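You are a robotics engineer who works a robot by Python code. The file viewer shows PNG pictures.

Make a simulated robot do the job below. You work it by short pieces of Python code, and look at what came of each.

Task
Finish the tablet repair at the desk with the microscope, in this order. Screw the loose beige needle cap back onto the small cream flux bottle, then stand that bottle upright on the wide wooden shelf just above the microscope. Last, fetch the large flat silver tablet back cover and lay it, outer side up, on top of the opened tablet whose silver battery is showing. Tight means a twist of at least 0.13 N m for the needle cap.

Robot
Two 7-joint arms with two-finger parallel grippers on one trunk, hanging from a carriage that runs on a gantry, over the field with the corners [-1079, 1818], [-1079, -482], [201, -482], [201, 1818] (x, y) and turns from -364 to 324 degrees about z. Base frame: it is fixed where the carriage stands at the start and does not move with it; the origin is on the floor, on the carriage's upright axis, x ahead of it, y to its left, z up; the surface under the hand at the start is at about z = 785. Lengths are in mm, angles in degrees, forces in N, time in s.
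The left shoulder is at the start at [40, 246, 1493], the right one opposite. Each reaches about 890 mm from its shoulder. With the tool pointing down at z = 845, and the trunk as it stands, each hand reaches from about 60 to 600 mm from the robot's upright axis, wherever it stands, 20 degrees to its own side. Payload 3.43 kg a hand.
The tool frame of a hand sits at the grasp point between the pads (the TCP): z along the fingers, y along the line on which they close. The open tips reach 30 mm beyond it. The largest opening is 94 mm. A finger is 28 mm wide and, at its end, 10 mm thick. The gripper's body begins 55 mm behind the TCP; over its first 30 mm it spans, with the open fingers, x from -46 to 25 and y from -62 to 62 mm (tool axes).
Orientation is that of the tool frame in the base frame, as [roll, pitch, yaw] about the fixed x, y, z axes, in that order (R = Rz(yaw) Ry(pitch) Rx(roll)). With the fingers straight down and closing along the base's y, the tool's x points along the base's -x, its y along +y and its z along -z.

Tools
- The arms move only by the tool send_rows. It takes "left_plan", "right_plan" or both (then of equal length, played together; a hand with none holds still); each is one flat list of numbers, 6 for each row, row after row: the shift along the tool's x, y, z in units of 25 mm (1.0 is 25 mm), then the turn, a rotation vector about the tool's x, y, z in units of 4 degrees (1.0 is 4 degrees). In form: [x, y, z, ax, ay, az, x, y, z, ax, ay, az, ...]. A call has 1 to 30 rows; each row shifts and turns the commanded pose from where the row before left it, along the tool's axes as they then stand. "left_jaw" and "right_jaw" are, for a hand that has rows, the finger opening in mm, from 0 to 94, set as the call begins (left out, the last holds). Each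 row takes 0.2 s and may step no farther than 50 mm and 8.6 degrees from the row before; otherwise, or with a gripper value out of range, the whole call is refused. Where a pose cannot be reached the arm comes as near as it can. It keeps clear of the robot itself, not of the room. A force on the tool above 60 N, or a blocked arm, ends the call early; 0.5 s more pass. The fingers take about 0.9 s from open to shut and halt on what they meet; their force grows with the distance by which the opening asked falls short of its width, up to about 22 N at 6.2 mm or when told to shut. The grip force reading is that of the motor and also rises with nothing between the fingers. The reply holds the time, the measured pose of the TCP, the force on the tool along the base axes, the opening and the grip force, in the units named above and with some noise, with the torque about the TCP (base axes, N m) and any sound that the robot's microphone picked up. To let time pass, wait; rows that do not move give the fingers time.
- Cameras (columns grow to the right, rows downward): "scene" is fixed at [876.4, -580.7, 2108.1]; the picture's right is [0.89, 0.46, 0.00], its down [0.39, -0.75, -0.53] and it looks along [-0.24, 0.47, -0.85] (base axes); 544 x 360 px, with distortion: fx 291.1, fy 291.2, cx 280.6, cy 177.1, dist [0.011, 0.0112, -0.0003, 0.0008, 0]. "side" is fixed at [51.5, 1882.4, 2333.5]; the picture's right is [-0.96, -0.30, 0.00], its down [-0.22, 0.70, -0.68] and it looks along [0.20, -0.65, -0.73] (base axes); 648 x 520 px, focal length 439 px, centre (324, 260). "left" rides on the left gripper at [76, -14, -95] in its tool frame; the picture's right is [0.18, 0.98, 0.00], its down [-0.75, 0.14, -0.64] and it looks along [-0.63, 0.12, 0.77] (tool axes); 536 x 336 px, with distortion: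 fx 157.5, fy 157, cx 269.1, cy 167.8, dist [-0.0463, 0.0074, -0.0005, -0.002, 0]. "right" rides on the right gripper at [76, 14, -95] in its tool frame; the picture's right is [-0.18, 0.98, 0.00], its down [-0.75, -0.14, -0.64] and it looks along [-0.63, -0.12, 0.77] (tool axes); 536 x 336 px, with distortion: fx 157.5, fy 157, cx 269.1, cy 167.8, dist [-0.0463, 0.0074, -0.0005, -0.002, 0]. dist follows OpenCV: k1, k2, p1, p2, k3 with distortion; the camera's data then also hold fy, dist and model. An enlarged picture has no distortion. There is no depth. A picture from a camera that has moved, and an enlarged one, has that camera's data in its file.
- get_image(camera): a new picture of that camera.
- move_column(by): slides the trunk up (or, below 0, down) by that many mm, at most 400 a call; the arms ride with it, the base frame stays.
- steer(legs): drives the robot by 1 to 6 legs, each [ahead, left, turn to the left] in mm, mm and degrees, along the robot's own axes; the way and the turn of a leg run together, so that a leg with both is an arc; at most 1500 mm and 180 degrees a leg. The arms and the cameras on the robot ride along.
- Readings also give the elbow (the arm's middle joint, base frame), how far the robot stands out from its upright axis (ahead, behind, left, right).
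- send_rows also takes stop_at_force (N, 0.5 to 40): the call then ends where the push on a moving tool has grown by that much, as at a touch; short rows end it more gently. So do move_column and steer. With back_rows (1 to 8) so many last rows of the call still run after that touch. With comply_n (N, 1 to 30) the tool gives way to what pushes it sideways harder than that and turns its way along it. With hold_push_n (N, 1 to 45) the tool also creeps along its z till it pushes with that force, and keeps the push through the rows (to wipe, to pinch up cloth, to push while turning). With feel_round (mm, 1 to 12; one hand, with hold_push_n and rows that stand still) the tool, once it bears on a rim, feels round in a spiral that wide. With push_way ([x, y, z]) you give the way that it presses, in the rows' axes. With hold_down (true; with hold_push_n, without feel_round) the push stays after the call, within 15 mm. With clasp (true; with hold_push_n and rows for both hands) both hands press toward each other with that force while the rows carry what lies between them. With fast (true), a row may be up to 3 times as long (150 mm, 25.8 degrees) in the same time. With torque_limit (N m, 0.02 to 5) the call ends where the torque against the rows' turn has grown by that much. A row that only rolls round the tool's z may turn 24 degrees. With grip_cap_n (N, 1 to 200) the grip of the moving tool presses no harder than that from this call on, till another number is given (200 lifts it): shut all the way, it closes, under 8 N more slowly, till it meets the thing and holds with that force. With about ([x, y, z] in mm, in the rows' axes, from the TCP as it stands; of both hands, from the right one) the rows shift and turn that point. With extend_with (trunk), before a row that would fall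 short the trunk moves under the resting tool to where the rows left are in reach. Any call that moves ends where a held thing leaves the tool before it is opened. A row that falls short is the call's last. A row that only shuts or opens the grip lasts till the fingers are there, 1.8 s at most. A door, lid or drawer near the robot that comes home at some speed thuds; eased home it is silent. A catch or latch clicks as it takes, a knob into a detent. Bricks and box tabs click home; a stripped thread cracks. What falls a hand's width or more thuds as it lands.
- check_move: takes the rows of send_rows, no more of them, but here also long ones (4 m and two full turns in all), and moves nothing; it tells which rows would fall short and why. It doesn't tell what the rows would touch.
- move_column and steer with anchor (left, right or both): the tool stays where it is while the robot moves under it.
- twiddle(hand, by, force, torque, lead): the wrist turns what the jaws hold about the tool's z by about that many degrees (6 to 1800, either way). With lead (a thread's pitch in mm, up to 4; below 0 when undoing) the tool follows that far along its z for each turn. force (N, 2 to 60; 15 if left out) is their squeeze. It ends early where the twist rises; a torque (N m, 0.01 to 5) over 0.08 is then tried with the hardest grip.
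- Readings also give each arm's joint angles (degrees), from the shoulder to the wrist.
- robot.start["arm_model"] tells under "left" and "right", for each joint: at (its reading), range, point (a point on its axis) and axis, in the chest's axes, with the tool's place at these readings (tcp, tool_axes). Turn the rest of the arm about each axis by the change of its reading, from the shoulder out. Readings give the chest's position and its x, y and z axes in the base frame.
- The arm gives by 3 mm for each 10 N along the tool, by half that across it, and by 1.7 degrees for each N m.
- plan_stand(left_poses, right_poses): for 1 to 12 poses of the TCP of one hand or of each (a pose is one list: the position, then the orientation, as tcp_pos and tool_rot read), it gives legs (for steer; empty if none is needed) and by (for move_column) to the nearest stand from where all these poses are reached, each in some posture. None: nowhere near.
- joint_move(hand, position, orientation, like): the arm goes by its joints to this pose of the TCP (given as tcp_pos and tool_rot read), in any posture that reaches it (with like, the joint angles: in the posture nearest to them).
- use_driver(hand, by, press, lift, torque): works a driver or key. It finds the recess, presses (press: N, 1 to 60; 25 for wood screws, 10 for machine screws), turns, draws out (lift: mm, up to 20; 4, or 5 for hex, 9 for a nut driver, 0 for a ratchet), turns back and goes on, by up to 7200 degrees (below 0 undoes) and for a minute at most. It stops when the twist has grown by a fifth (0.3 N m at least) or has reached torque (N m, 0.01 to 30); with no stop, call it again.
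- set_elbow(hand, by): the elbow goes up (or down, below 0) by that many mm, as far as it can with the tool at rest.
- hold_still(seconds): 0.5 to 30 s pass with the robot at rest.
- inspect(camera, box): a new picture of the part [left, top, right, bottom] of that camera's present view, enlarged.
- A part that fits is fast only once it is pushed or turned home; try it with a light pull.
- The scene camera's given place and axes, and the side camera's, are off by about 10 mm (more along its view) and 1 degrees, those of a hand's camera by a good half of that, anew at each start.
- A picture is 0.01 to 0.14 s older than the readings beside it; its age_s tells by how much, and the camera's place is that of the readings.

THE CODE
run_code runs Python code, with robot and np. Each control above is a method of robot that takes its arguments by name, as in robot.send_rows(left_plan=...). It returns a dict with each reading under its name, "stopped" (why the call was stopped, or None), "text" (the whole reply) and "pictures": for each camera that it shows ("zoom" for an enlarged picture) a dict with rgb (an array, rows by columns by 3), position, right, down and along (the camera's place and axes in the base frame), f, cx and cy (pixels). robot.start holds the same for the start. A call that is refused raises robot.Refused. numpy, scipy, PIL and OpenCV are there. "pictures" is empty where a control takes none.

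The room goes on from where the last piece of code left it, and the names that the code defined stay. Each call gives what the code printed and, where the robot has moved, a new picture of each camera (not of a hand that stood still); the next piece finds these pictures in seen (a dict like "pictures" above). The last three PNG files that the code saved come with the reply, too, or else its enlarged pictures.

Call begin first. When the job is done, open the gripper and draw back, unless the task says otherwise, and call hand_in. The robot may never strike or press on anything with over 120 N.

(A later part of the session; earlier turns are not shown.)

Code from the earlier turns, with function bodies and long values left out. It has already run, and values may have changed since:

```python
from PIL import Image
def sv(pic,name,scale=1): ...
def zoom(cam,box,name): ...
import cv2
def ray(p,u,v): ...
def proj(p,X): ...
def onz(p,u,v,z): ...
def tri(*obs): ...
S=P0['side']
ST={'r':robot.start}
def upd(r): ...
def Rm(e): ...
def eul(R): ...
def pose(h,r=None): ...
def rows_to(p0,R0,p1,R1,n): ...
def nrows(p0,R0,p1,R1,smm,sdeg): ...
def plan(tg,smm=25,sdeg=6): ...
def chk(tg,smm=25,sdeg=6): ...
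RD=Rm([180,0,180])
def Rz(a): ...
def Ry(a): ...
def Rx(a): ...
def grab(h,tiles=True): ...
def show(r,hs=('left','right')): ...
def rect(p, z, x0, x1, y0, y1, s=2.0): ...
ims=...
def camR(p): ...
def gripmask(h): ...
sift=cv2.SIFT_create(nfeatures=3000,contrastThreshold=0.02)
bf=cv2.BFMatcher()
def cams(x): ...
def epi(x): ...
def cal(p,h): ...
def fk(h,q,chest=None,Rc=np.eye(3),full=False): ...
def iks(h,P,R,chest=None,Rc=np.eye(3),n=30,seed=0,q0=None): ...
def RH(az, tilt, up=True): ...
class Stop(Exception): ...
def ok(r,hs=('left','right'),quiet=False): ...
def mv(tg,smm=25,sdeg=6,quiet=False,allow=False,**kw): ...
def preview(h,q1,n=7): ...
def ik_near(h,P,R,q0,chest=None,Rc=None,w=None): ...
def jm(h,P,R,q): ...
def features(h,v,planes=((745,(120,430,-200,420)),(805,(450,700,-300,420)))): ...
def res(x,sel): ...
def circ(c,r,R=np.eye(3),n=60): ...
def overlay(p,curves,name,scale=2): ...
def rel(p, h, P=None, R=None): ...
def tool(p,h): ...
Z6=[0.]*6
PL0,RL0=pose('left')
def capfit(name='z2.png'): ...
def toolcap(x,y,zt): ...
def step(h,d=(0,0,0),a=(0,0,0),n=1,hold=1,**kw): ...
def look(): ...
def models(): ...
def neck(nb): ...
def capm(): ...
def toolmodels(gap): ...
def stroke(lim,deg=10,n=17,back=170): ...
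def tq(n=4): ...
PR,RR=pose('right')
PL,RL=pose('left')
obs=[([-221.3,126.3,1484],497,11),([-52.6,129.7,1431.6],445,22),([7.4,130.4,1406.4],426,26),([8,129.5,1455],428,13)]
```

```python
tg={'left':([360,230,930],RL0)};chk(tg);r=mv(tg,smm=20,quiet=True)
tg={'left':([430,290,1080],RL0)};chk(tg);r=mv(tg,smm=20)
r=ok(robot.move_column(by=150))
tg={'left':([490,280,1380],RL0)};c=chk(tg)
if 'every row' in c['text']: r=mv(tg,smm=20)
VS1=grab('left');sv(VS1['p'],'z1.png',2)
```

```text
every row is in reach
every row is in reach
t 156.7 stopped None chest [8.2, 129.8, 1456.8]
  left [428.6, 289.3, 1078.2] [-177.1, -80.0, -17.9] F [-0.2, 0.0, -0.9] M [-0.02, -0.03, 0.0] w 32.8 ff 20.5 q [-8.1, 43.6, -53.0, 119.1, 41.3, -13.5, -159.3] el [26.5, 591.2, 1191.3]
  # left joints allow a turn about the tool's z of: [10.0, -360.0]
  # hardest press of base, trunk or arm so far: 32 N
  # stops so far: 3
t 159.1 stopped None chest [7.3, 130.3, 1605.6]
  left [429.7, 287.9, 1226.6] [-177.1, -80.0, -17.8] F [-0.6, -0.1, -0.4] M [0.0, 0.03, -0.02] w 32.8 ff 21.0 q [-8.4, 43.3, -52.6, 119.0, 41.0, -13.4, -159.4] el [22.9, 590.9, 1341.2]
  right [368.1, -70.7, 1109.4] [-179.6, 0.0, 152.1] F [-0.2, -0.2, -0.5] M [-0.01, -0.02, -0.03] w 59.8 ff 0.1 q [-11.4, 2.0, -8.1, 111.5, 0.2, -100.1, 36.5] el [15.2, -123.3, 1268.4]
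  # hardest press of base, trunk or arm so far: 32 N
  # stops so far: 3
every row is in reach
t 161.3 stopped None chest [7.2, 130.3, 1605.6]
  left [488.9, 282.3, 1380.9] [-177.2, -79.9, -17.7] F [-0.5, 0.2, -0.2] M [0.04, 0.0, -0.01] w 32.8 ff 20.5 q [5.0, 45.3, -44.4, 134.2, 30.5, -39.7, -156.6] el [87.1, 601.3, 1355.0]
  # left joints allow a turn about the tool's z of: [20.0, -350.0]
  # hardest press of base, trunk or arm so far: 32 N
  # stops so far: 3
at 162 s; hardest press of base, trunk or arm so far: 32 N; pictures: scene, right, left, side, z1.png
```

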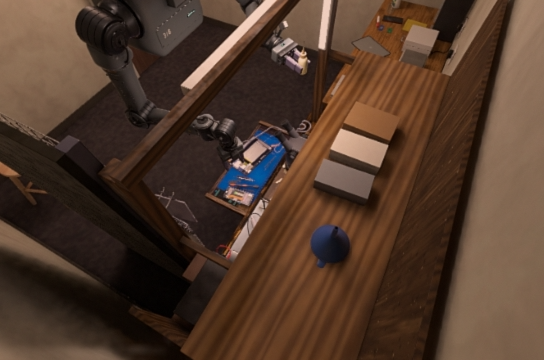

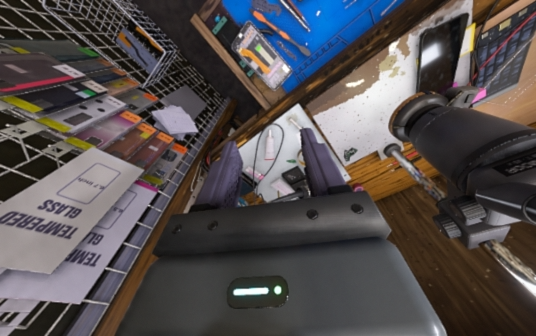

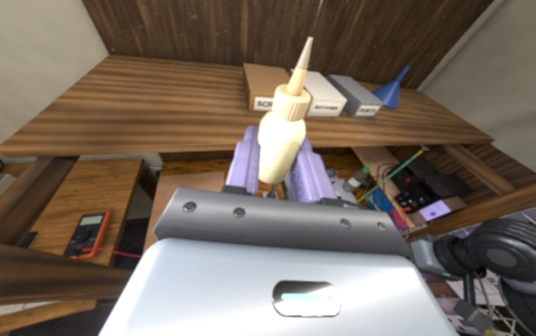

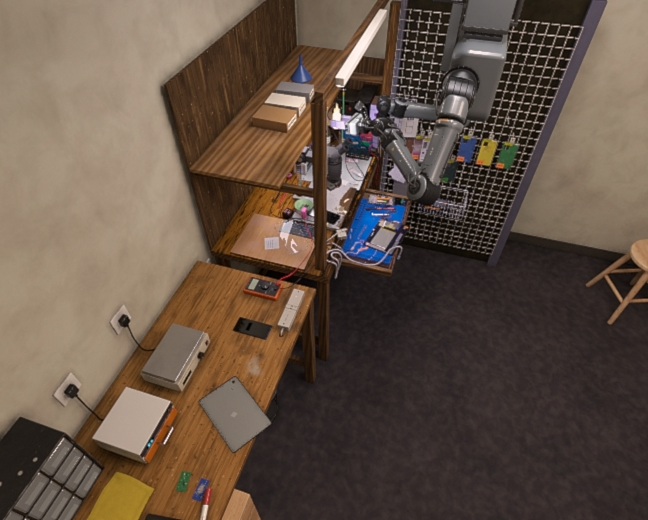

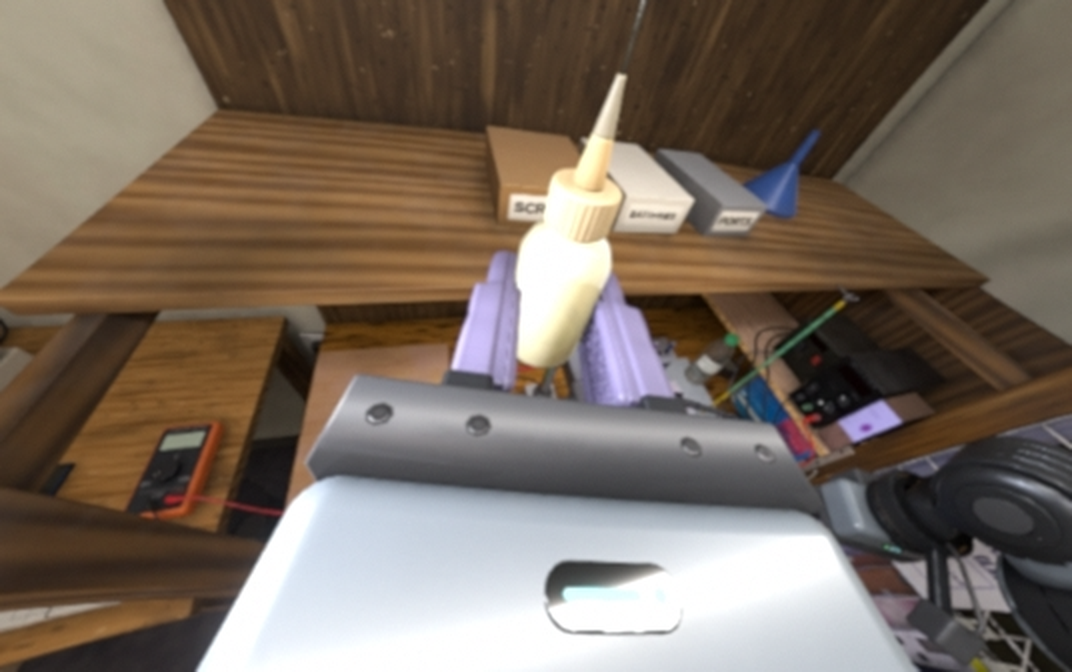

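```python
RS=Rz(7)@RL0
tg={'left':([590,170,1365],RS)};c=chk(tg)
if 'every row' in c['text']: r=mv(tg,smm=15)
VS2=grab('left');sv(VS2['p'],'z1.png',2)
def pair(v1,v2,h,z,box,s=1.5,tol=40):
    out=[]
    for v in (v1,v2):
        p=cal(v['p'],h);im=rect(p,z,*box,s).astype(float);mk=rect({**p,'rgb':gripmask(h)},z,*box,s)
        for t in v['z']:
            t=cal(t,h);ti=rect(t,z,*box,s);tm=cv2.erode(rect({**t,'rgb':np.full(t['rgb'].shape[:2],255,np.uint8)},z,*box,s),np.ones((5,5),np.uint8))>250
            im[tm]=ti[tm]
        out.append(im.astype(np.uint8))
    return out
a,b=pair(VS1,VS2,'left',1285,(580,900,-150,450))
Image.fromarray(np.vstack([a,b])).save('z2.png')
```

```text
every row is in reach
t 164.5 stopped None chest [7.2, 130.4, 1605.6]
  left [589.7, 170.1, 1365.6] [-178.4, -80.0, -9.5] F [0.6, -0.5, -1.0] M [0.01, 0.0, -0.01] w 32.8 ff 20.5 q [33.1, 22.6, -68.9, 107.5, 51.3, -47.1, -163.3] el [232.3, 483.5, 1338.1]
  # left joints allow a turn about the tool's z of: [200.0, -170.0]
  # hardest press of base, trunk or arm so far: 32 N
  # stops so far: 3
at 165 s; hardest press of base, trunk or arm so far: 32 N; pictures: scene, left, side, z1.png, z2.png
```

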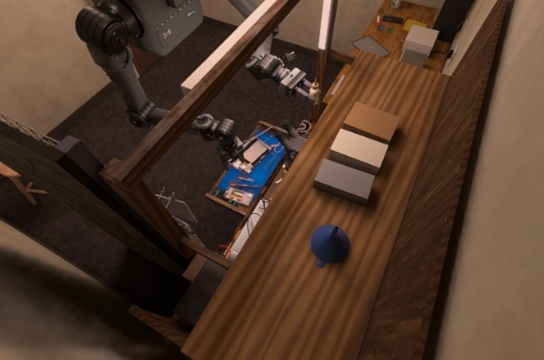

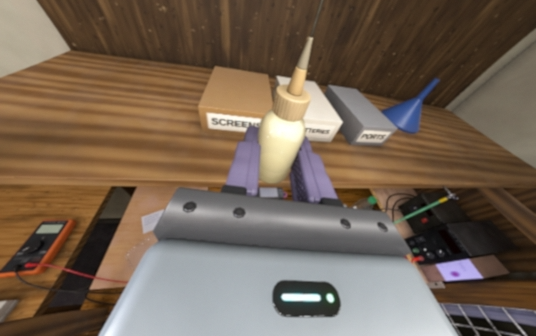

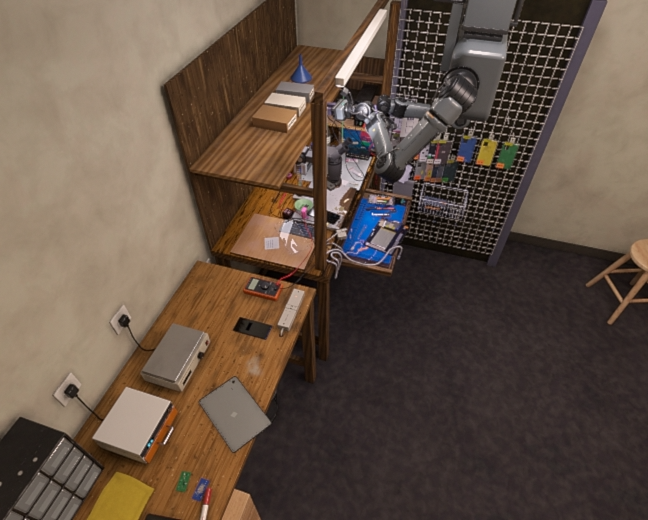

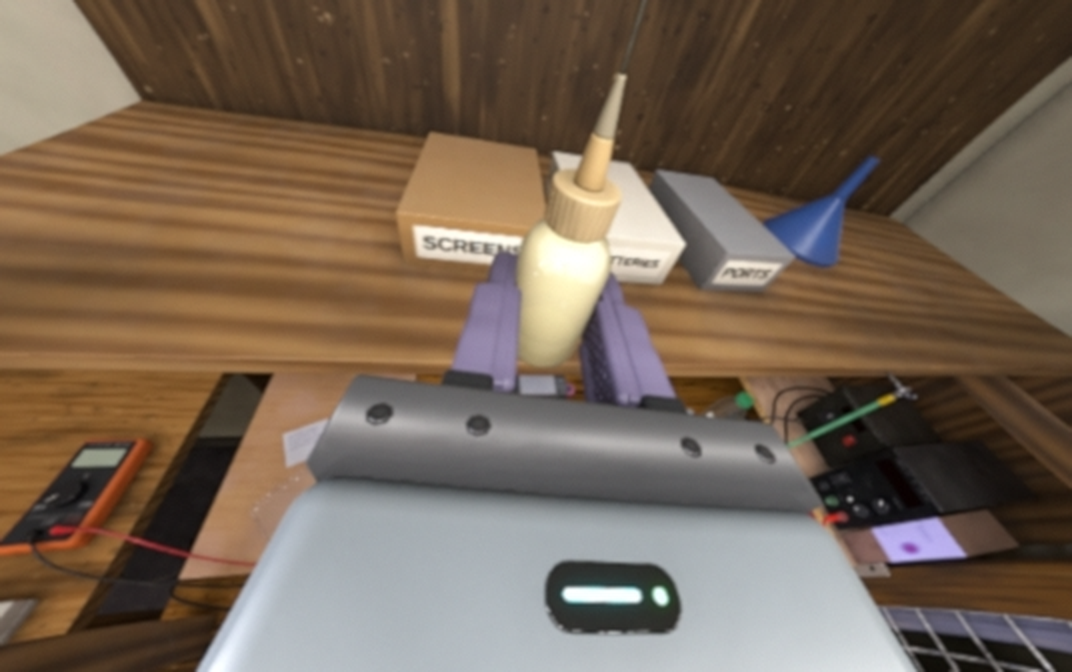

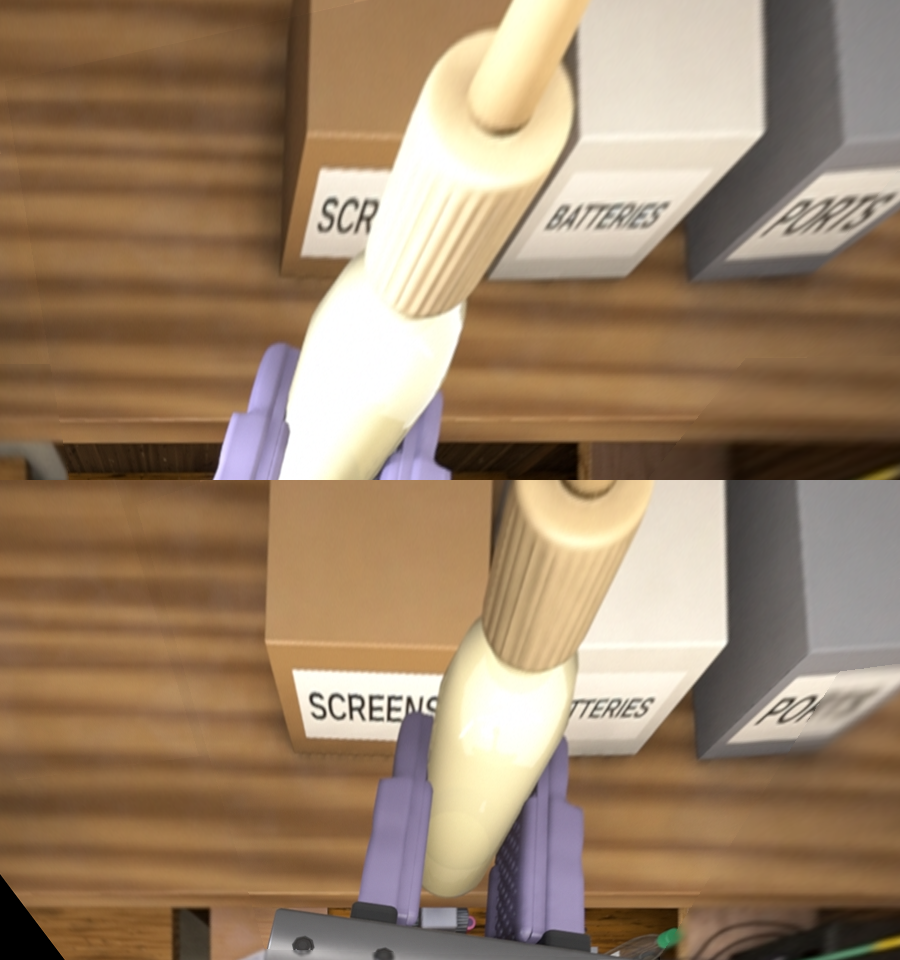

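```python
def rp(u,v,z,box,s=1.5): return np.array([box[1]-v/s,box[3]-u/s,z])
def tri_pts(*obs):
    A=np.zeros((3,3));b=np.zeros(3);rs=[]
    for o,X in obs:
        d=(X-o)/np.linalg.norm(X-o);M_=np.eye(3)-np.outer(d,d);A+=M_;b+=M_@o;rs.append((o,d))
    X=np.linalg.solve(A,b);return X,np.array([np.linalg.norm(np.cross(X-o,d)) for o,d in rs])
box=(580,900,-150,450);o1=cal(VS1['p'],'left')['position'];o2=cal(VS2['p'],'left')['position']
for a_,b_ in [((283,276),(296,273)),((628,278),(637,274)),((692,281),(702,278)),((307,133),(266,160)),((764,131),(727,161))]:
    print(tri_pts((o1,rp(*a_,1285,box)),(o2,rp(*b_,1285,box))))
for z in (1270,1275,1280):
    X=rp(480,418,1285,box);print(o1+(X-o1)*(z-o1[2])/(1285-o1[2]));X=rp(700,413,1285,box);print(o2+(X-o2)*(z-o2[2])/(1285-o2[2]))
```

```text
(array([ 734.9,  257.1, 1272.1]), array([0.9, 0.9]))
(array([ 731.6,   14.1, 1273.8]), array([0.6, 0.6]))
(array([ 730.1,  -32.6, 1273.1]), array([1.2, 1.2]))
(array([ 739.7,  259. , 1318.4]), array([0.8, 0.8]))
(array([ 735.1,   13.9, 1321. ]), array([1.1, 1.1]))
[ 637.6  114.8 1270. ]
[ 634.8  -35.4 1270. ]
[ 632.2  119.8 1275. ]
[ 631.4  -29.2 1275. ]
[ 626.8  124.9 1280. ]
[ 628.   -22.9 1280. ]
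at 165 s; hardest press of base, trunk or arm so far: 32 N; pictures: none, as the robot has not moved
```

```python
zt=RS[:,2]*[1,1,0];zt/=np.linalg.norm(zt)
PS=np.array([681,150,0.])-15*zt
tg={'left':(PS+[0,0,1322],RS)};c=chk(tg)
assert 'every row' in c['text']
r=mv(tg,smm=10,stop_at_force=4)
zc=zoom('side',[290,90,370,160],'z1.png')
r=mv({'left':(PS+[0,0,1308],RS)},smm=3,stop_at_force=2,allow=True)
if not r['stopped']:
    r=mv({'left':(PS+[0,0,1294],RS)},smm=1,stop_at_force=2,allow=True)
r=ok(robot.hold_still(seconds=1),['left'])
zb=zoom('left',[220,20,360,200],'z2.png');zc=zoom('scene',[280,90,370,160],'z3.png')
```

```text
every row is in reach
t 169.0 stopped None chest [7.3, 130.3, 1605.6]
  left [665.9, 151.9, 1322.8] [-178.1, -80.0, -9.8] F [0.2, 0.4, -0.6] M [-0.02, -0.01, 0.0] w 32.8 ff 20.9 q [36.6, 16.0, -65.5, 87.2, 37.8, -38.7, -150.1] el [255.3, 441.7, 1349.1]
  # left joints allow a turn about the tool's z of: [150.0, -120.0]
  # hardest press of base, trunk or arm so far: 32 N
  # stops so far: 3
t 170.3 stopped None chest [7.3, 130.3, 1605.6]
  left [666.5, 151.6, 1307.5] [-178.3, -80.0, -9.7] F [0.2, 0.1, -0.1] M [-0.03, -0.02, 0.0] w 32.8 ff 21.0 q [36.1, 15.5, -66.0, 85.1, 37.9, -36.8, -149.2] el [251.0, 440.4, 1343.3]
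  # left joints allow a turn about the tool's z of: [150.0, -120.0]
  # hardest press of base, trunk or arm so far: 32 N
  # stops so far: 3
t 173.3 stopped stopped in row 13 (left hand): the force on the tool changed by as much as was asked; the commanded pose now lies on the row's line, as far along as the tool got chest [7.3, 130.3, 1605.6]
  left [666.0, 151.1, 1298.0] [-175.3, -80.1, -12.6] F [0.4, 0.4, 1.0] M [0.0, 0.0, -0.01] w 32.8 ff 20.7 q [35.7, 15.3, -66.8, 83.8, 38.7, -35.5, -149.2] el [247.9, 439.6, 1341.0]
  # left joints allow a turn about the tool's z of: [140.0, -130.0]
  # hardest press of base, trunk or arm so far: 32 N
  # stops so far: 3
  # stopped in row 13 (left hand): the force on the tool changed by as much as was asked; the commanded pose now lies on the row's line, as far along as the tool got
t 174.3 stopped None chest [7.3, 130.3, 1605.6]
  left [666.0, 151.1, 1298.0] [-175.3, -80.1, -12.6] F [-0.1, 0.3, 0.1] M [0.0, 0.02, 0.03] w 32.8 ff 20.8 q [35.8, 15.3, -66.8, 83.8, 38.7, -35.5, -149.2] el [247.9, 439.6, 1341.0]
  # left_mean force: [-0.01, 0.04, 0.02]
  # right_mean force: [0.02, -0.43, 0.14]
  # hardest press of base, trunk or arm so far: 32 N
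  # stops so far: 3
at 174 s; hardest press of base, trunk or arm so far: 32 N; pictures: scene, left, side, z1.png, z2.png, z3.png
```

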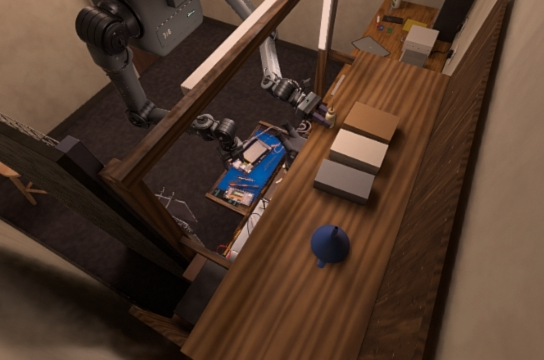

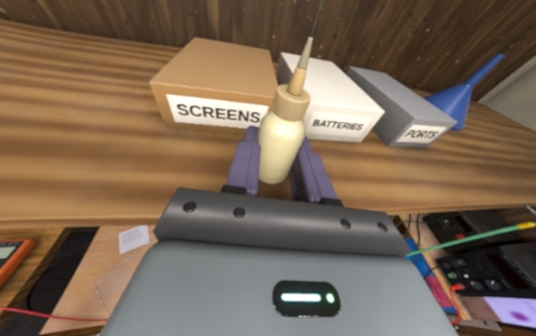

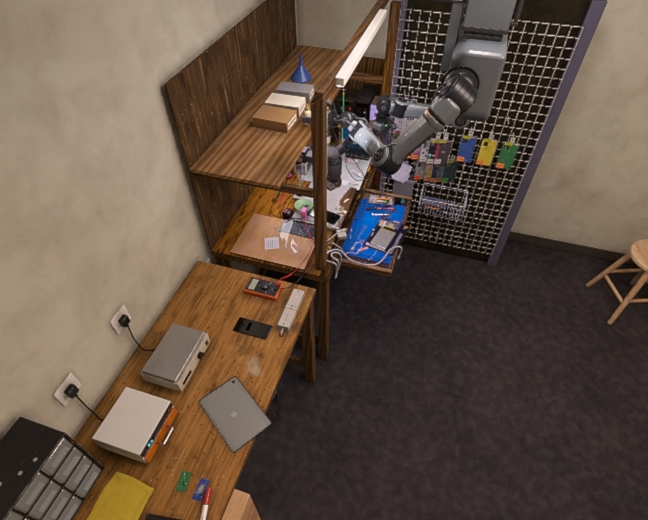

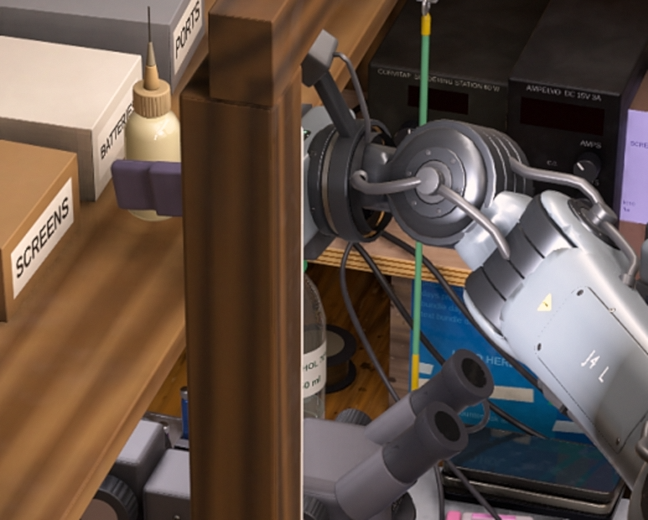

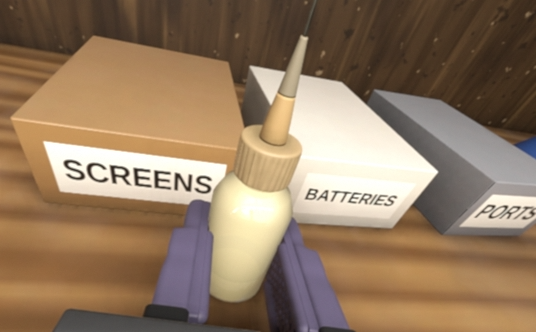

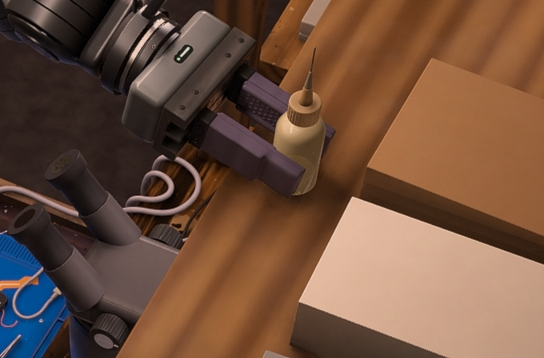

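```python
ok(step('left',hold=3,left_jaw=38),['left'],quiet=True)
ok(step('left',hold=4,left_jaw=64),['left'],quiet=True)
za=zoom('left',[220,20,360,200],'z1.png')
P,R=pose('left')
r=mv({'left':(P-80*zt+[0,0,20],None)},smm=8,stop_at_force=3)
r=ok(robot.hold_still(seconds=1),['left'],quiet=True)
zb=zoom('left',[220,20,360,200],'z2.png');zc=zoom('side',[290,90,370,160],'z3.png')
```

```text
t 181.3 stopped None chest [7.3, 130.3, 1605.6]
  left [586.9, 161.0, 1317.8] [-175.3, -80.2, -12.6] F [0.8, 0.1, 0.5] M [-0.01, 0.03, 0.02] w 63.7 ff 0.2 q [30.6, 21.3, -71.3, 101.5, 52.0, -40.8, -160.9] el [219.8, 474.9, 1330.1]
  # left joints allow a turn about the tool's z of: [200.0, -180.0]
  # hardest press of base, trunk or arm so far: 32 N
  # stops so far: 3
at 182 s; hardest press of base, trunk or arm so far: 32 N; pictures: scene, left, side, z1.png, z2.png, z3.png
```

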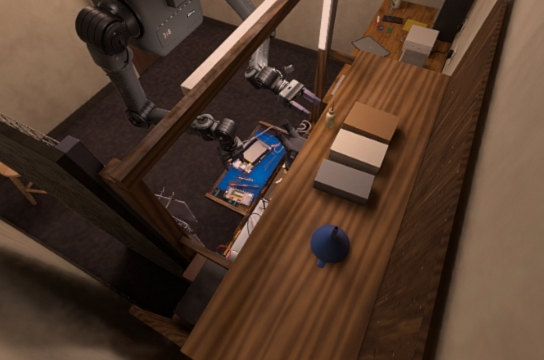

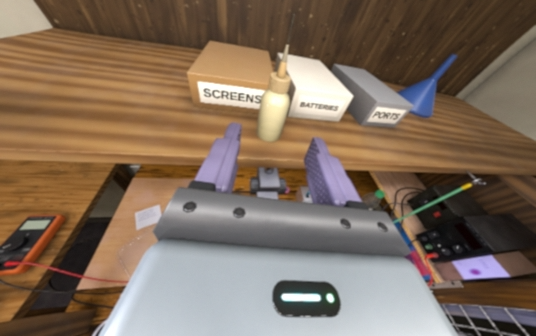

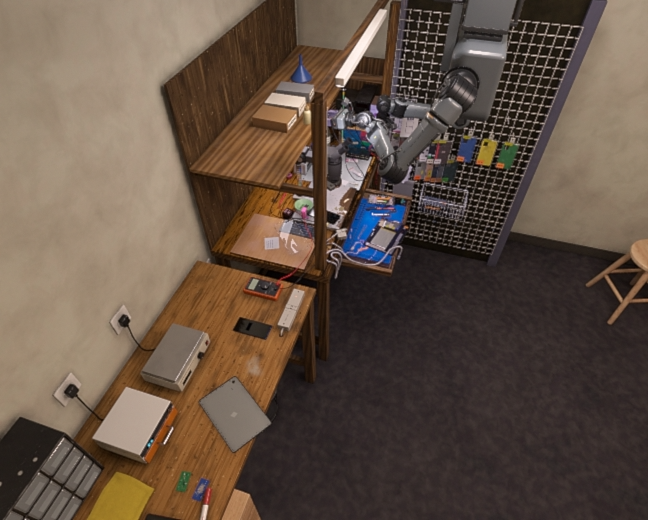

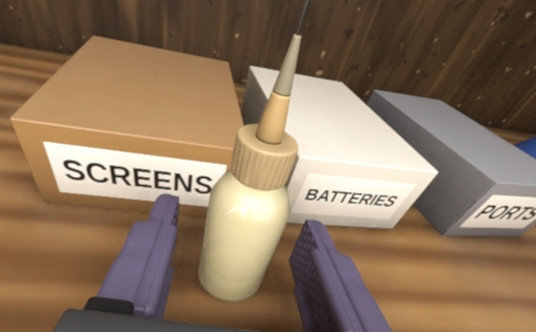

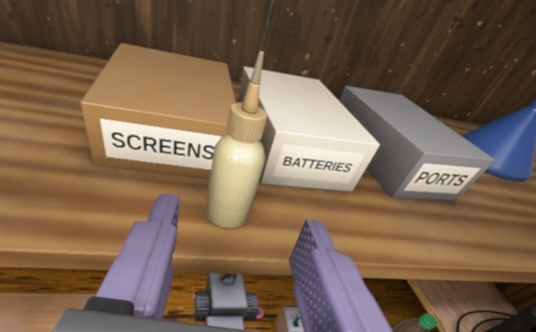

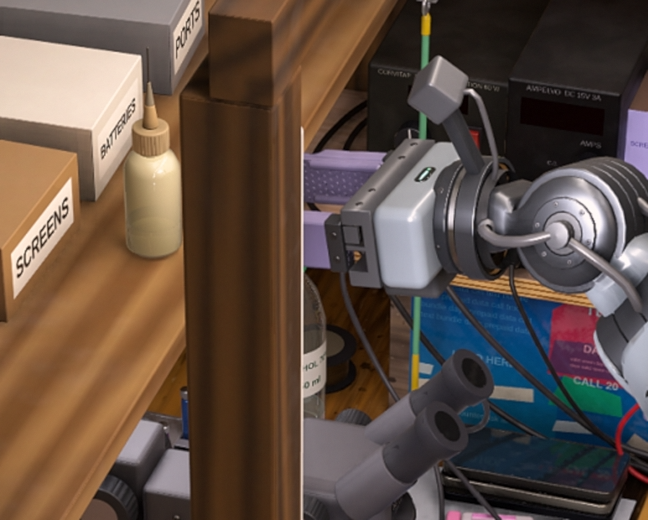

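```python
r=ok(robot.steer(legs=[[-280,0,0]]))
zs_=zoom('side',[190,365,290,465],'z1.png')
zc_=zoom('scene',[340,25,410,70],'z2.png')
zt_=zoom('side',[350,205,420,275],'z3.png')
```

```text
t 184.5 stopped None chest [-269.9, 127.8, 1605.5]
  left [308.7, 159.6, 1317.0] [-175.3, -80.1, -12.6] F [-0.2, 0.0, 0.1] M [-0.03, 0.05, -0.02] w 63.7 ff 0.0 q [30.6, 21.3, -71.3, 101.4, 52.0, -40.8, -160.9] el [-56.3, 469.9, 1330.2]
  right [92.4, -71.6, 1109.5] [-179.6, 0.1, 152.1] F [0.1, -1.2, -0.3] M [0.02, -0.02, -0.02] w 59.8 ff 0.0 q [-11.4, 2.0, -8.1, 111.5, 0.2, -100.2, 36.5] el [-263.3, -127.0, 1265.9]
  # hardest press of base, trunk or arm so far: 32 N
  # stops so far: 3
at 185 s; hardest press of base, trunk or arm so far: 32 N; pictures: scene, right, left, side, z1.png, z2.png, z3.png
```

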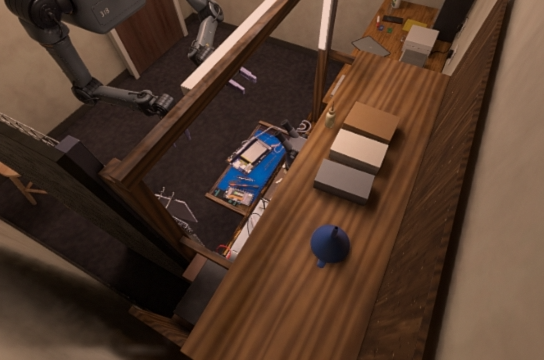

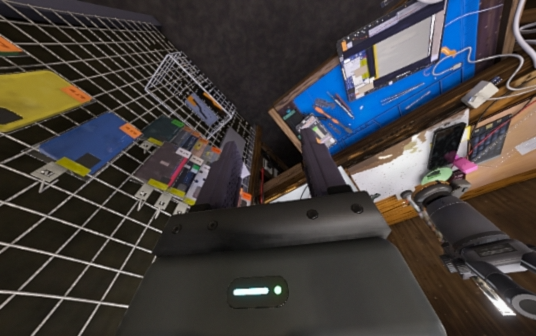

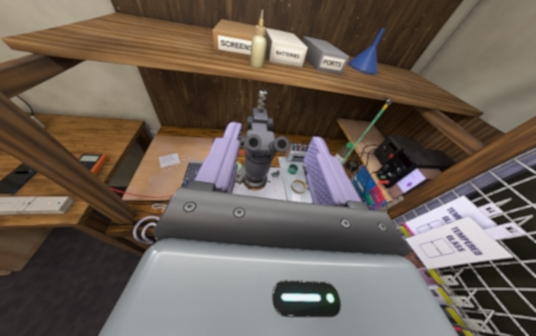

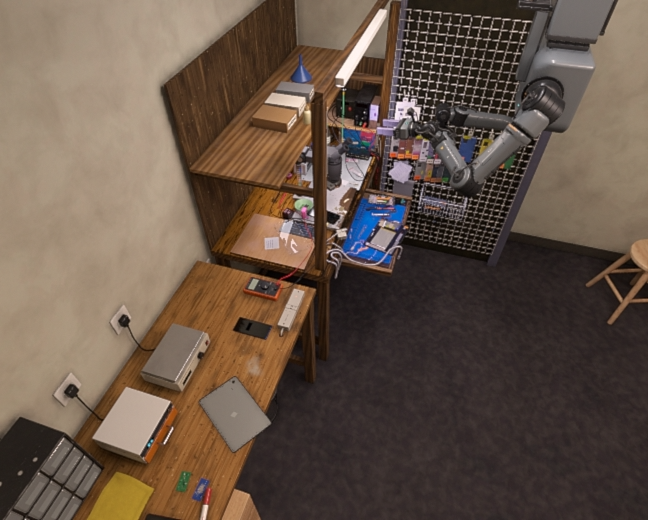

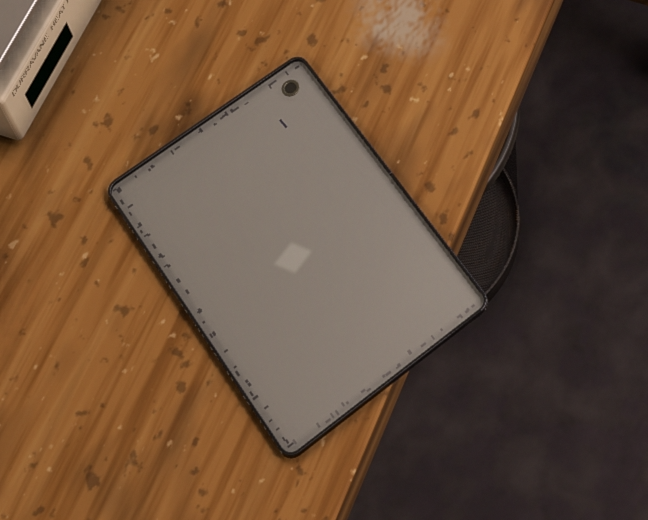

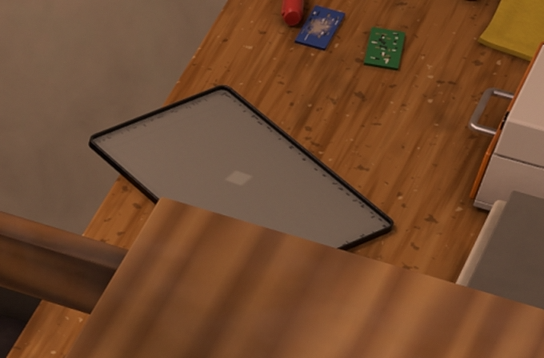

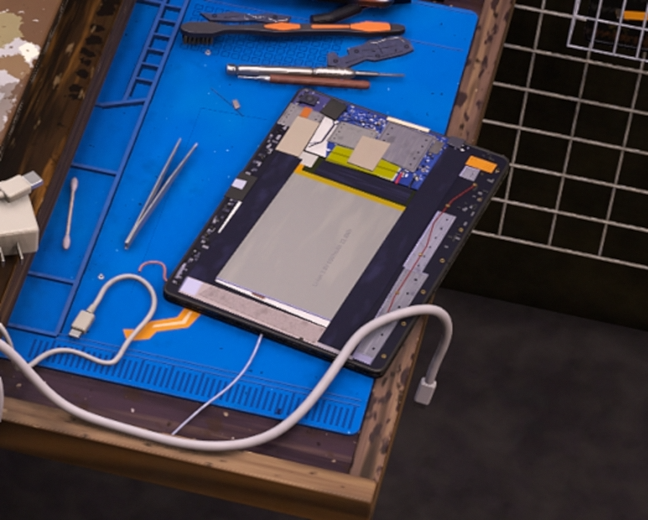

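```python
for a_,b_ in [((487,302),(89,141)),((108,188),(394,228)),((290,457),(222,86))]: print(tri((zs_,*a_),(zc_,*b_)))
for z in (720,740,760):
    cs=np.array([onz(zs_,*uv,z) for uv in [(488,302),(298,55),(106,188),(290,460)]]);print(z,cs,np.linalg.norm(cs-np.roll(cs,1,0),axis=1))
    print('edge',onz(zs_,455,255,z),onz(zs_,405,372,z))
for z in (740,750):
    cs=np.array([onz(zt_,*uv,z) for uv in [(513,158),(303,86),(162,290),(383,377)]]);print(z,cs,np.linalg.norm(cs-np.roll(cs,1,0),axis=1))
```

```text
(array([ 426.8, 1342.2,  846.5]), array([16.8, 16.8]))
(array([ 709. , 1343.4,  844.7]), array([18.8, 18.8]))
(array([ 508.4, 1472.5,  849.4]), array([17.3, 17.3]))
720 [[ 440.1 1291.5  720. ]
 [ 654.3 1153.5  720. ]
 [ 744.1 1295.4  720. ]
 [ 528.5 1434.3  720. ]] [168.  254.8 168.  256.5]
edge [ 476.2 1266.2  720. ] [ 477.2 1355.5  720. ]
740 [[ 435.3 1298.8  740. ]
 [ 646.8 1162.5  740. ]
 [ 735.6 1302.7  740. ]
 [ 522.6 1439.9  740. ]] [165.9 251.6 165.9 253.3]
edge [ 470.9 1273.8  740. ] [ 471.9 1362.   740. ]
760 [[ 430.5 1306.2  760. ]
 [ 639.4 1171.6  760. ]
 [ 727.  1310.   760. ]
 [ 516.7 1445.4  760. ]] [163.8 248.5 163.8 250.1]
edge [ 465.6 1281.5  760. ] [ 466.6 1368.5  760. ]
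740 [[125.8  78.  740. ]
 [287.1  45.7 740. ]
 [335.7 285.  740. ]
 [173.  322.  740. ]] [248.5 164.6 244.1 166.8]
750 [[125.3  89.3 750. ]
 [285.7  57.2 750. ]
 [333.9 295.  750. ]
 [172.3 331.8 750. ]] [247.  163.5 242.6 165.8]
at 185 s; hardest press of base, trunk or arm so far: 32 N; pictures: none, as the robot has not moved
```

```python
def RP(az,tilt=0):
    z=np.array([np.cos(np.radians(tilt)),0,-np.sin(np.radians(tilt))]);y=np.array([-np.sin(np.radians(tilt)),0,-np.cos(np.radians(tilt))])
    return Rz(az)@np.stack([np.cross(y,z),y,z],1)
PtL=np.array([190,400,1200.])
qL,e=ik_near('left',PtL,RP(0),[-10,10,-10,105,5,-10,95]);print(qL,e);preview('left',qL)
r=jm('left',PtL,RP(0),qL)
r=ok(robot.move_column(by=-150),quiet=True)
r=ok(robot.steer(legs=[[0,190,0]]))
```

```text
[-25.7  10.3  -5.3 106.8   9.    8.8  98.4] 0.003805877877054653
   tcp [ 309.  160. 1317.] cam [ 229.  170. 1408.] wrist [ 124.  186. 1349.] el [ -57.  471. 1330.]
   tcp [ 307.  170. 1311.] cam [ 230.  238. 1375.] wrist [ 121.  199. 1337.] el [ -99.  462. 1305.]
   tcp [ 303.  195. 1298.] cam [ 221.  284. 1303.] wrist [ 116.  224. 1317.] el [-144.  455. 1287.]
   tcp [ 293.  234. 1279.] cam [ 201.  295. 1227.] wrist [ 105.  258. 1291.] el [-193.  448. 1276.]
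   tcp [ 272.  283. 1253.] cam [ 175.  286. 1181.] wrist [  83.  300. 1260.] el [-245.  442. 1272.]
   tcp [ 239.  340. 1226.] cam [ 141.  288. 1176.] wrist [  49.  348. 1228.] el [-297.  436. 1277.]
   tcp [ 190.  400. 1200.] cam [  95.  324. 1200.] wrist [  -0.  400. 1200.] el [-349.  431. 1291.]
t 190.1 stopped None chest [-270.3, 127.7, 1605.2]
  left [189.2, 399.9, 1201.5] [-90.2, 0.2, -90.1] F [-0.1, -0.8, -0.1] M [-0.02, 0.01, 0.02] w 63.7 ff 0.1 q [-25.9, 9.6, -4.5, 107.0, 7.9, 8.6, 97.7] el [-350.3, 425.8, 1292.7]
  # hardest press of base, trunk or arm so far: 32 N
  # stops so far: 3
t 194.4 stopped None chest [-271.6, 314.4, 1455.7]
  left [189.5, 587.6, 1050.0] [-89.9, -0.1, -90.2] F [-0.3, 0.2, -0.1] M [-0.03, -0.01, -0.02] w 63.7 ff 0.1 q [-25.8, 9.4, -4.4, 106.7, 7.7, 9.0, 97.9] el [-352.4, 614.5, 1141.5]
  right [89.4, 115.2, 959.5] [-179.7, -0.1, 152.0] F [0.5, -0.7, 0.0] M [0.03, -0.02, 0.02] w 59.8 ff 0.1 q [-11.3, 2.0, -8.1, 111.6, 0.2, -100.2, 36.5] el [-264.6, 59.9, 1115.4]
  # hardest press of base, trunk or arm so far: 32 N
  # stops so far: 3
at 194 s; hardest press of base, trunk or arm so far: 32 N; pictures: scene, right, left, side
```

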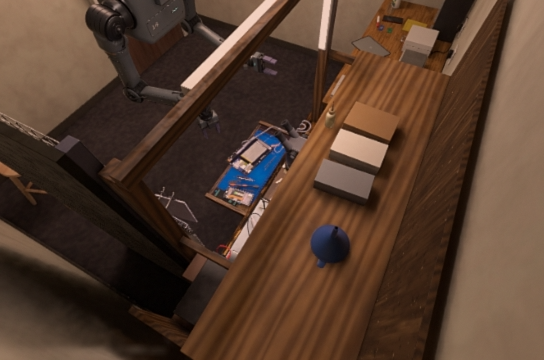

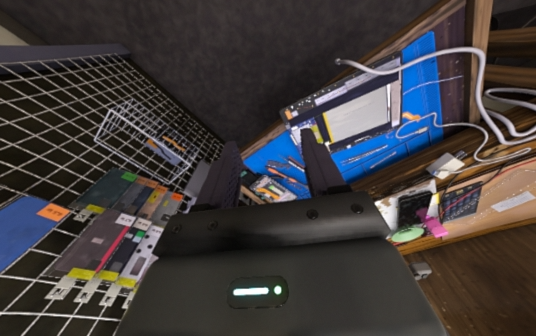

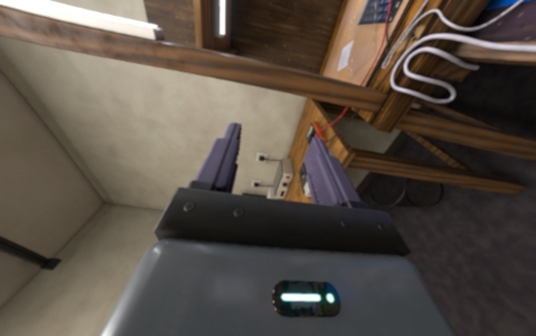

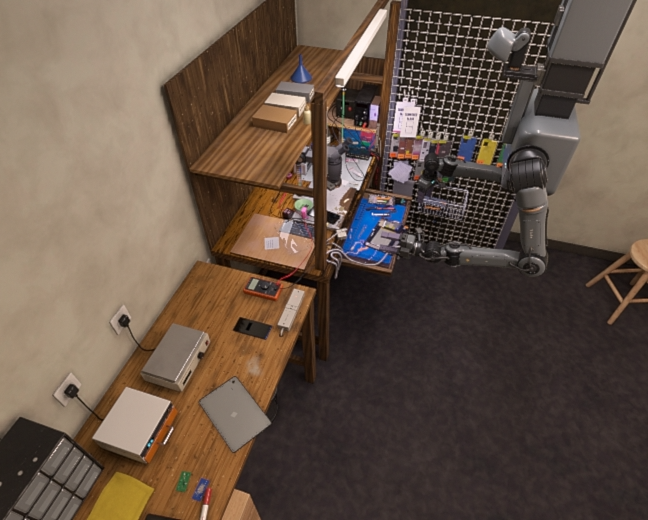

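```python
TV=[]
def tiles(h,boxes):
    rr=upd(robot.hold_still(seconds=0.5));P,R=pose(h,rr)
    return {'p':robot.get_image(camera=h)['pictures'][h],'P':P,'R':R,'z':[robot.inspect(camera=h,box=b)['pictures']['zoom'] for b in boxes]}
BX=[[60,0,240,112],[178,0,358,112],[296,0,476,112],[178,90,358,202]]
for Pp,Rr in [([200,290,880],Rz(-20)@RD),([290,290,880],Rz(-15)@RD),([260,170,880],Rz(-15)@RD)]:
    tg={'right':(Pp,Rr)};c=chk(tg);assert 'every row' in c['text']
    r=mv(tg,smm=20,right_jaw=94)
    TV.append(tiles('right',BX))
for i in range(3): sv(TV[i]['p'],f'z{i+1}.png',2)
```

```text
every row is in reach
t 197.3 stopped None chest [-271.6, 314.7, 1455.7]
  right [199.9, 289.2, 876.6] [179.9, 0.3, 160.0] F [-0.3, -0.4, 0.0] M [0.02, 0.04, -0.01] w 93.9 ff 0.0 q [14.9, -7.7, -26.1, 66.7, 2.1, -83.3, 45.3] el [-115.7, 128.7, 1140.8]
  # right joints allow a turn about the tool's z of: [20.0, -360.0]
  # hardest press of base, trunk or arm so far: 32 N
  # stops so far: 3
every row is in reach
t 199.4 stopped None chest [-271.7, 314.8, 1455.7]
  right [289.3, 290.3, 881.8] [-179.7, -0.4, 165.0] F [0.5, 0.0, 0.2] M [0.0, 0.01, 0.02] w 93.9 ff 0.0 q [34.9, -13.1, -19.0, 36.8, -1.8, -74.2, 39.9] el [-18.3, 156.6, 1206.7]
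  # right joints allow a turn about the tool's z of: [40.0, -260.0]
  # hardest press of base, trunk or arm so far: 32 N
  # stops so far: 3
every row is in reach
t 201.8 stopped None chest [-271.6, 314.9, 1455.7]
  right [262.0, 169.9, 879.2] [179.9, 0.4, 165.1] F [-1.0, 0.0, -0.1] M [-0.02, 0.01, 0.05] w 93.9 ff 0.1 q [20.5, -2.9, -10.5, 61.6, -7.6, -81.8, 33.6] el [-80.9, 92.8, 1148.6]
  # right joints allow a turn about the tool's z of: [110.0, -340.0]
  # hardest press of base, trunk or arm so far: 32 N
  # stops so far: 3
at 202 s; hardest press of base, trunk or arm so far: 32 N; pictures: scene, right, side, z1.png, z2.png, z3.png
```

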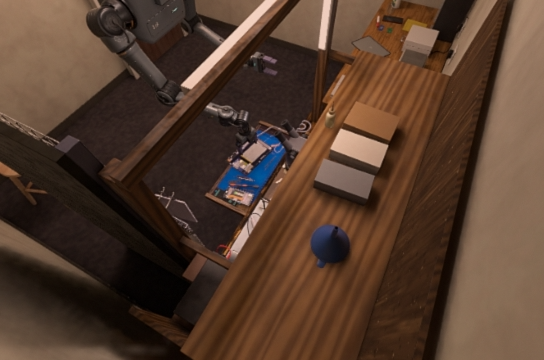

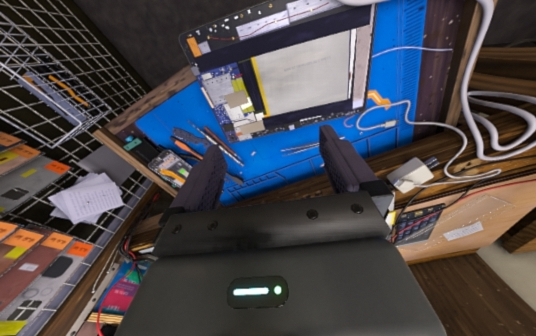

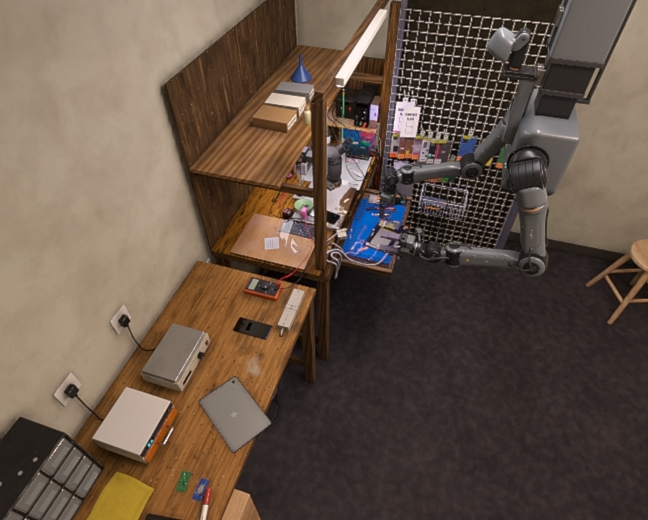

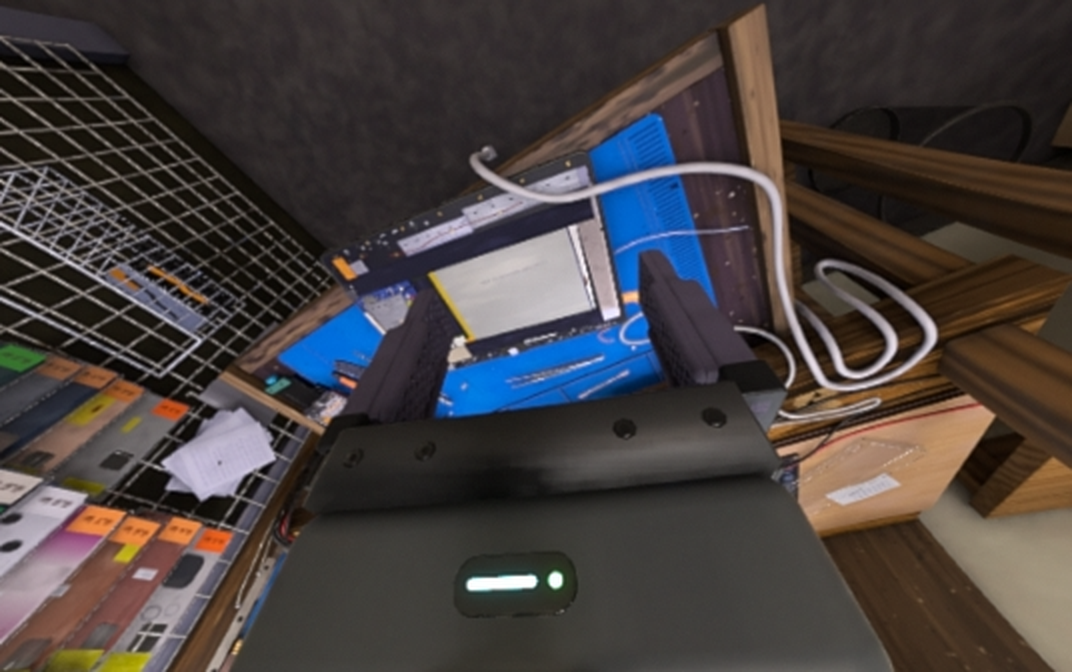

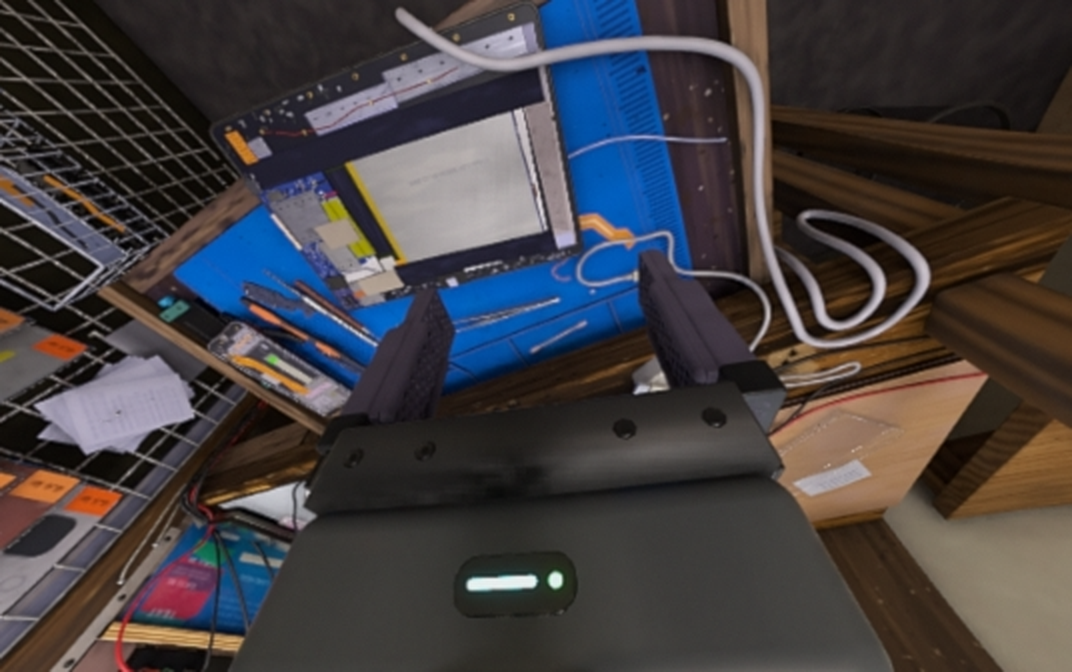

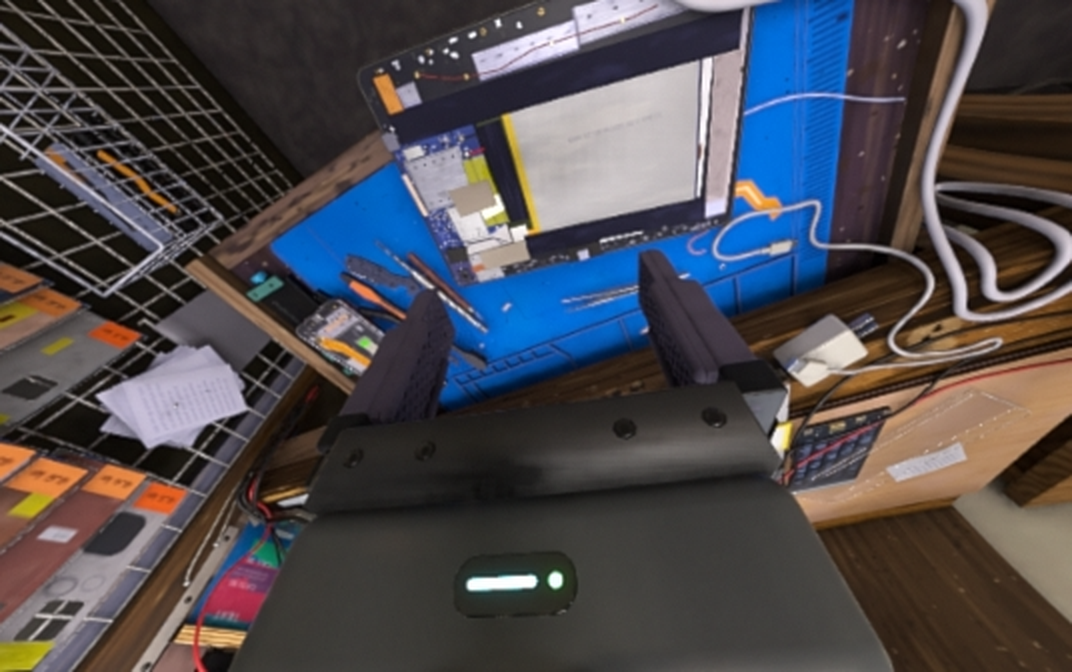

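```python
def rectv(v,h,z,box,s=2.0):
    p=cal(v['p'],h);im=rect(p,z,*box,s)
    for t in v['z']:
        t=cal(t,h);ti=rect(t,z,*box,s);tm=cv2.erode(rect({**t,'rgb':np.full(t['rgb'].shape[:2],255,np.uint8)},z,*box,s),np.ones((5,5),np.uint8))>250
        im[tm]=ti[tm]
    return im
def dense(v1,v2,h,z,box,s=2.0,tol=40,ratio=0.7):
    ks=[]
    for v in (v1,v2):
        im=rectv(v,h,z,box,s);mk=cv2.erode((rect({**cal(v['p'],h),'rgb':gripmask(h)},z,*box,s)>250).astype(np.uint8)*255,np.ones((11,11),np.uint8))
        kp,d=sift.detectAndCompute(cv2.cvtColor(im,cv2.COLOR_RGB2GRAY),mk);ks.append((np.array([rp(*k.pt,z,box,s) for k in kp]),d))
    D=np.linalg.norm(ks[0][0][:,None]-ks[1][0][None],axis=2)<tol
    out=[];o1=cal(v1['p'],h)['position'];o2=cal(v2['p'],h)['position']
    for m in bf.knnMatch(ks[0][1],ks[1][1],k=2,mask=D.astype(np.uint8)):
        if len(m)==2 and m[0].distance<ratio*m[1].distance:
            X,e=tri_pts((o1,ks[0][0][m[0].queryIdx]),(o2,ks[1][0][m[0].trainIdx]))
            if e[0]<1.5: out.append(X)
    return np.array(out)
box=(100,380,0,420)
X=np.vstack([dense(TV[0],TV[1],'right',748,box),dense(TV[1],TV[2],'right',748,box),dense(TV[0],TV[2],'right',748,box)])
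from matplotlib.path import Path
quad=Path([(126,84),(286,52),(334,290),(173,326)]);ins=quad.contains_points(X[:,:2],radius=-10)&quad.contains_points(X[:,:2],radius=10)
outs=~(quad.contains_points(X[:,:2],radius=-10)|quad.contains_points(X[:,:2],radius=10))
print(len(X),'tablet',np.percentile(X[ins,2],[10,25,50,75,90]),'mat',np.percentile(X[outs&(X[:,0]>195),2],[10,25,50,75,90]))
ims=[rectv(v,'right',748,box) for v in TV]
Image.fromarray(np.vstack(ims[:2])).save('z1.png');Image.fromarray(ims[2]).save('z2.png')
print([cal(v['p'],'right')['position'] for v in TV])
```

```text
Traceback (most recent call last):
  File "code53", line 21, in <module>
    from matplotlib.path import Path
ModuleNotFoundError: No module named 'matplotlib'
at 202 s; hardest press of base, trunk or arm so far: 32 N; pictures: none, as the robot has not moved
```

```python
quad=np.array([(126,84),(286,52),(334,290),(173,326)],np.float32)
dd=np.array([cv2.pointPolygonTest(quad,(float(a),float(b)),True) for a,b in X[:,:2]])
ins=dd>5;outs=dd<-8
print(len(X),'tablet',np.percentile(X[ins,2],[10,25,50,75,90]),'mat',np.percentile(X[outs&(X[:,0]>195),2],[10,25,50,75,90]))
ims=[rectv(v,'right',748,box) for v in TV]
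Image.fromarray(np.vstack(ims[:2])).save('z1.png');Image.fromarray(ims[2]).save('z2.png')
print([cal(v['p'],'right')['position'] for v in TV])
```

```text
675 tablet [727.  727.6 728.6 732.  732.6] mat [719.6 720.3 720.6 726.1 728.7]
[array([127.1, 331.2, 978.9]), array([215.6, 328.3, 985.2]), array([185.5, 207.5, 981.5])]
at 202 s; hardest press of base, trunk or arm so far: 32 N; pictures: z1.png, z2.png
```

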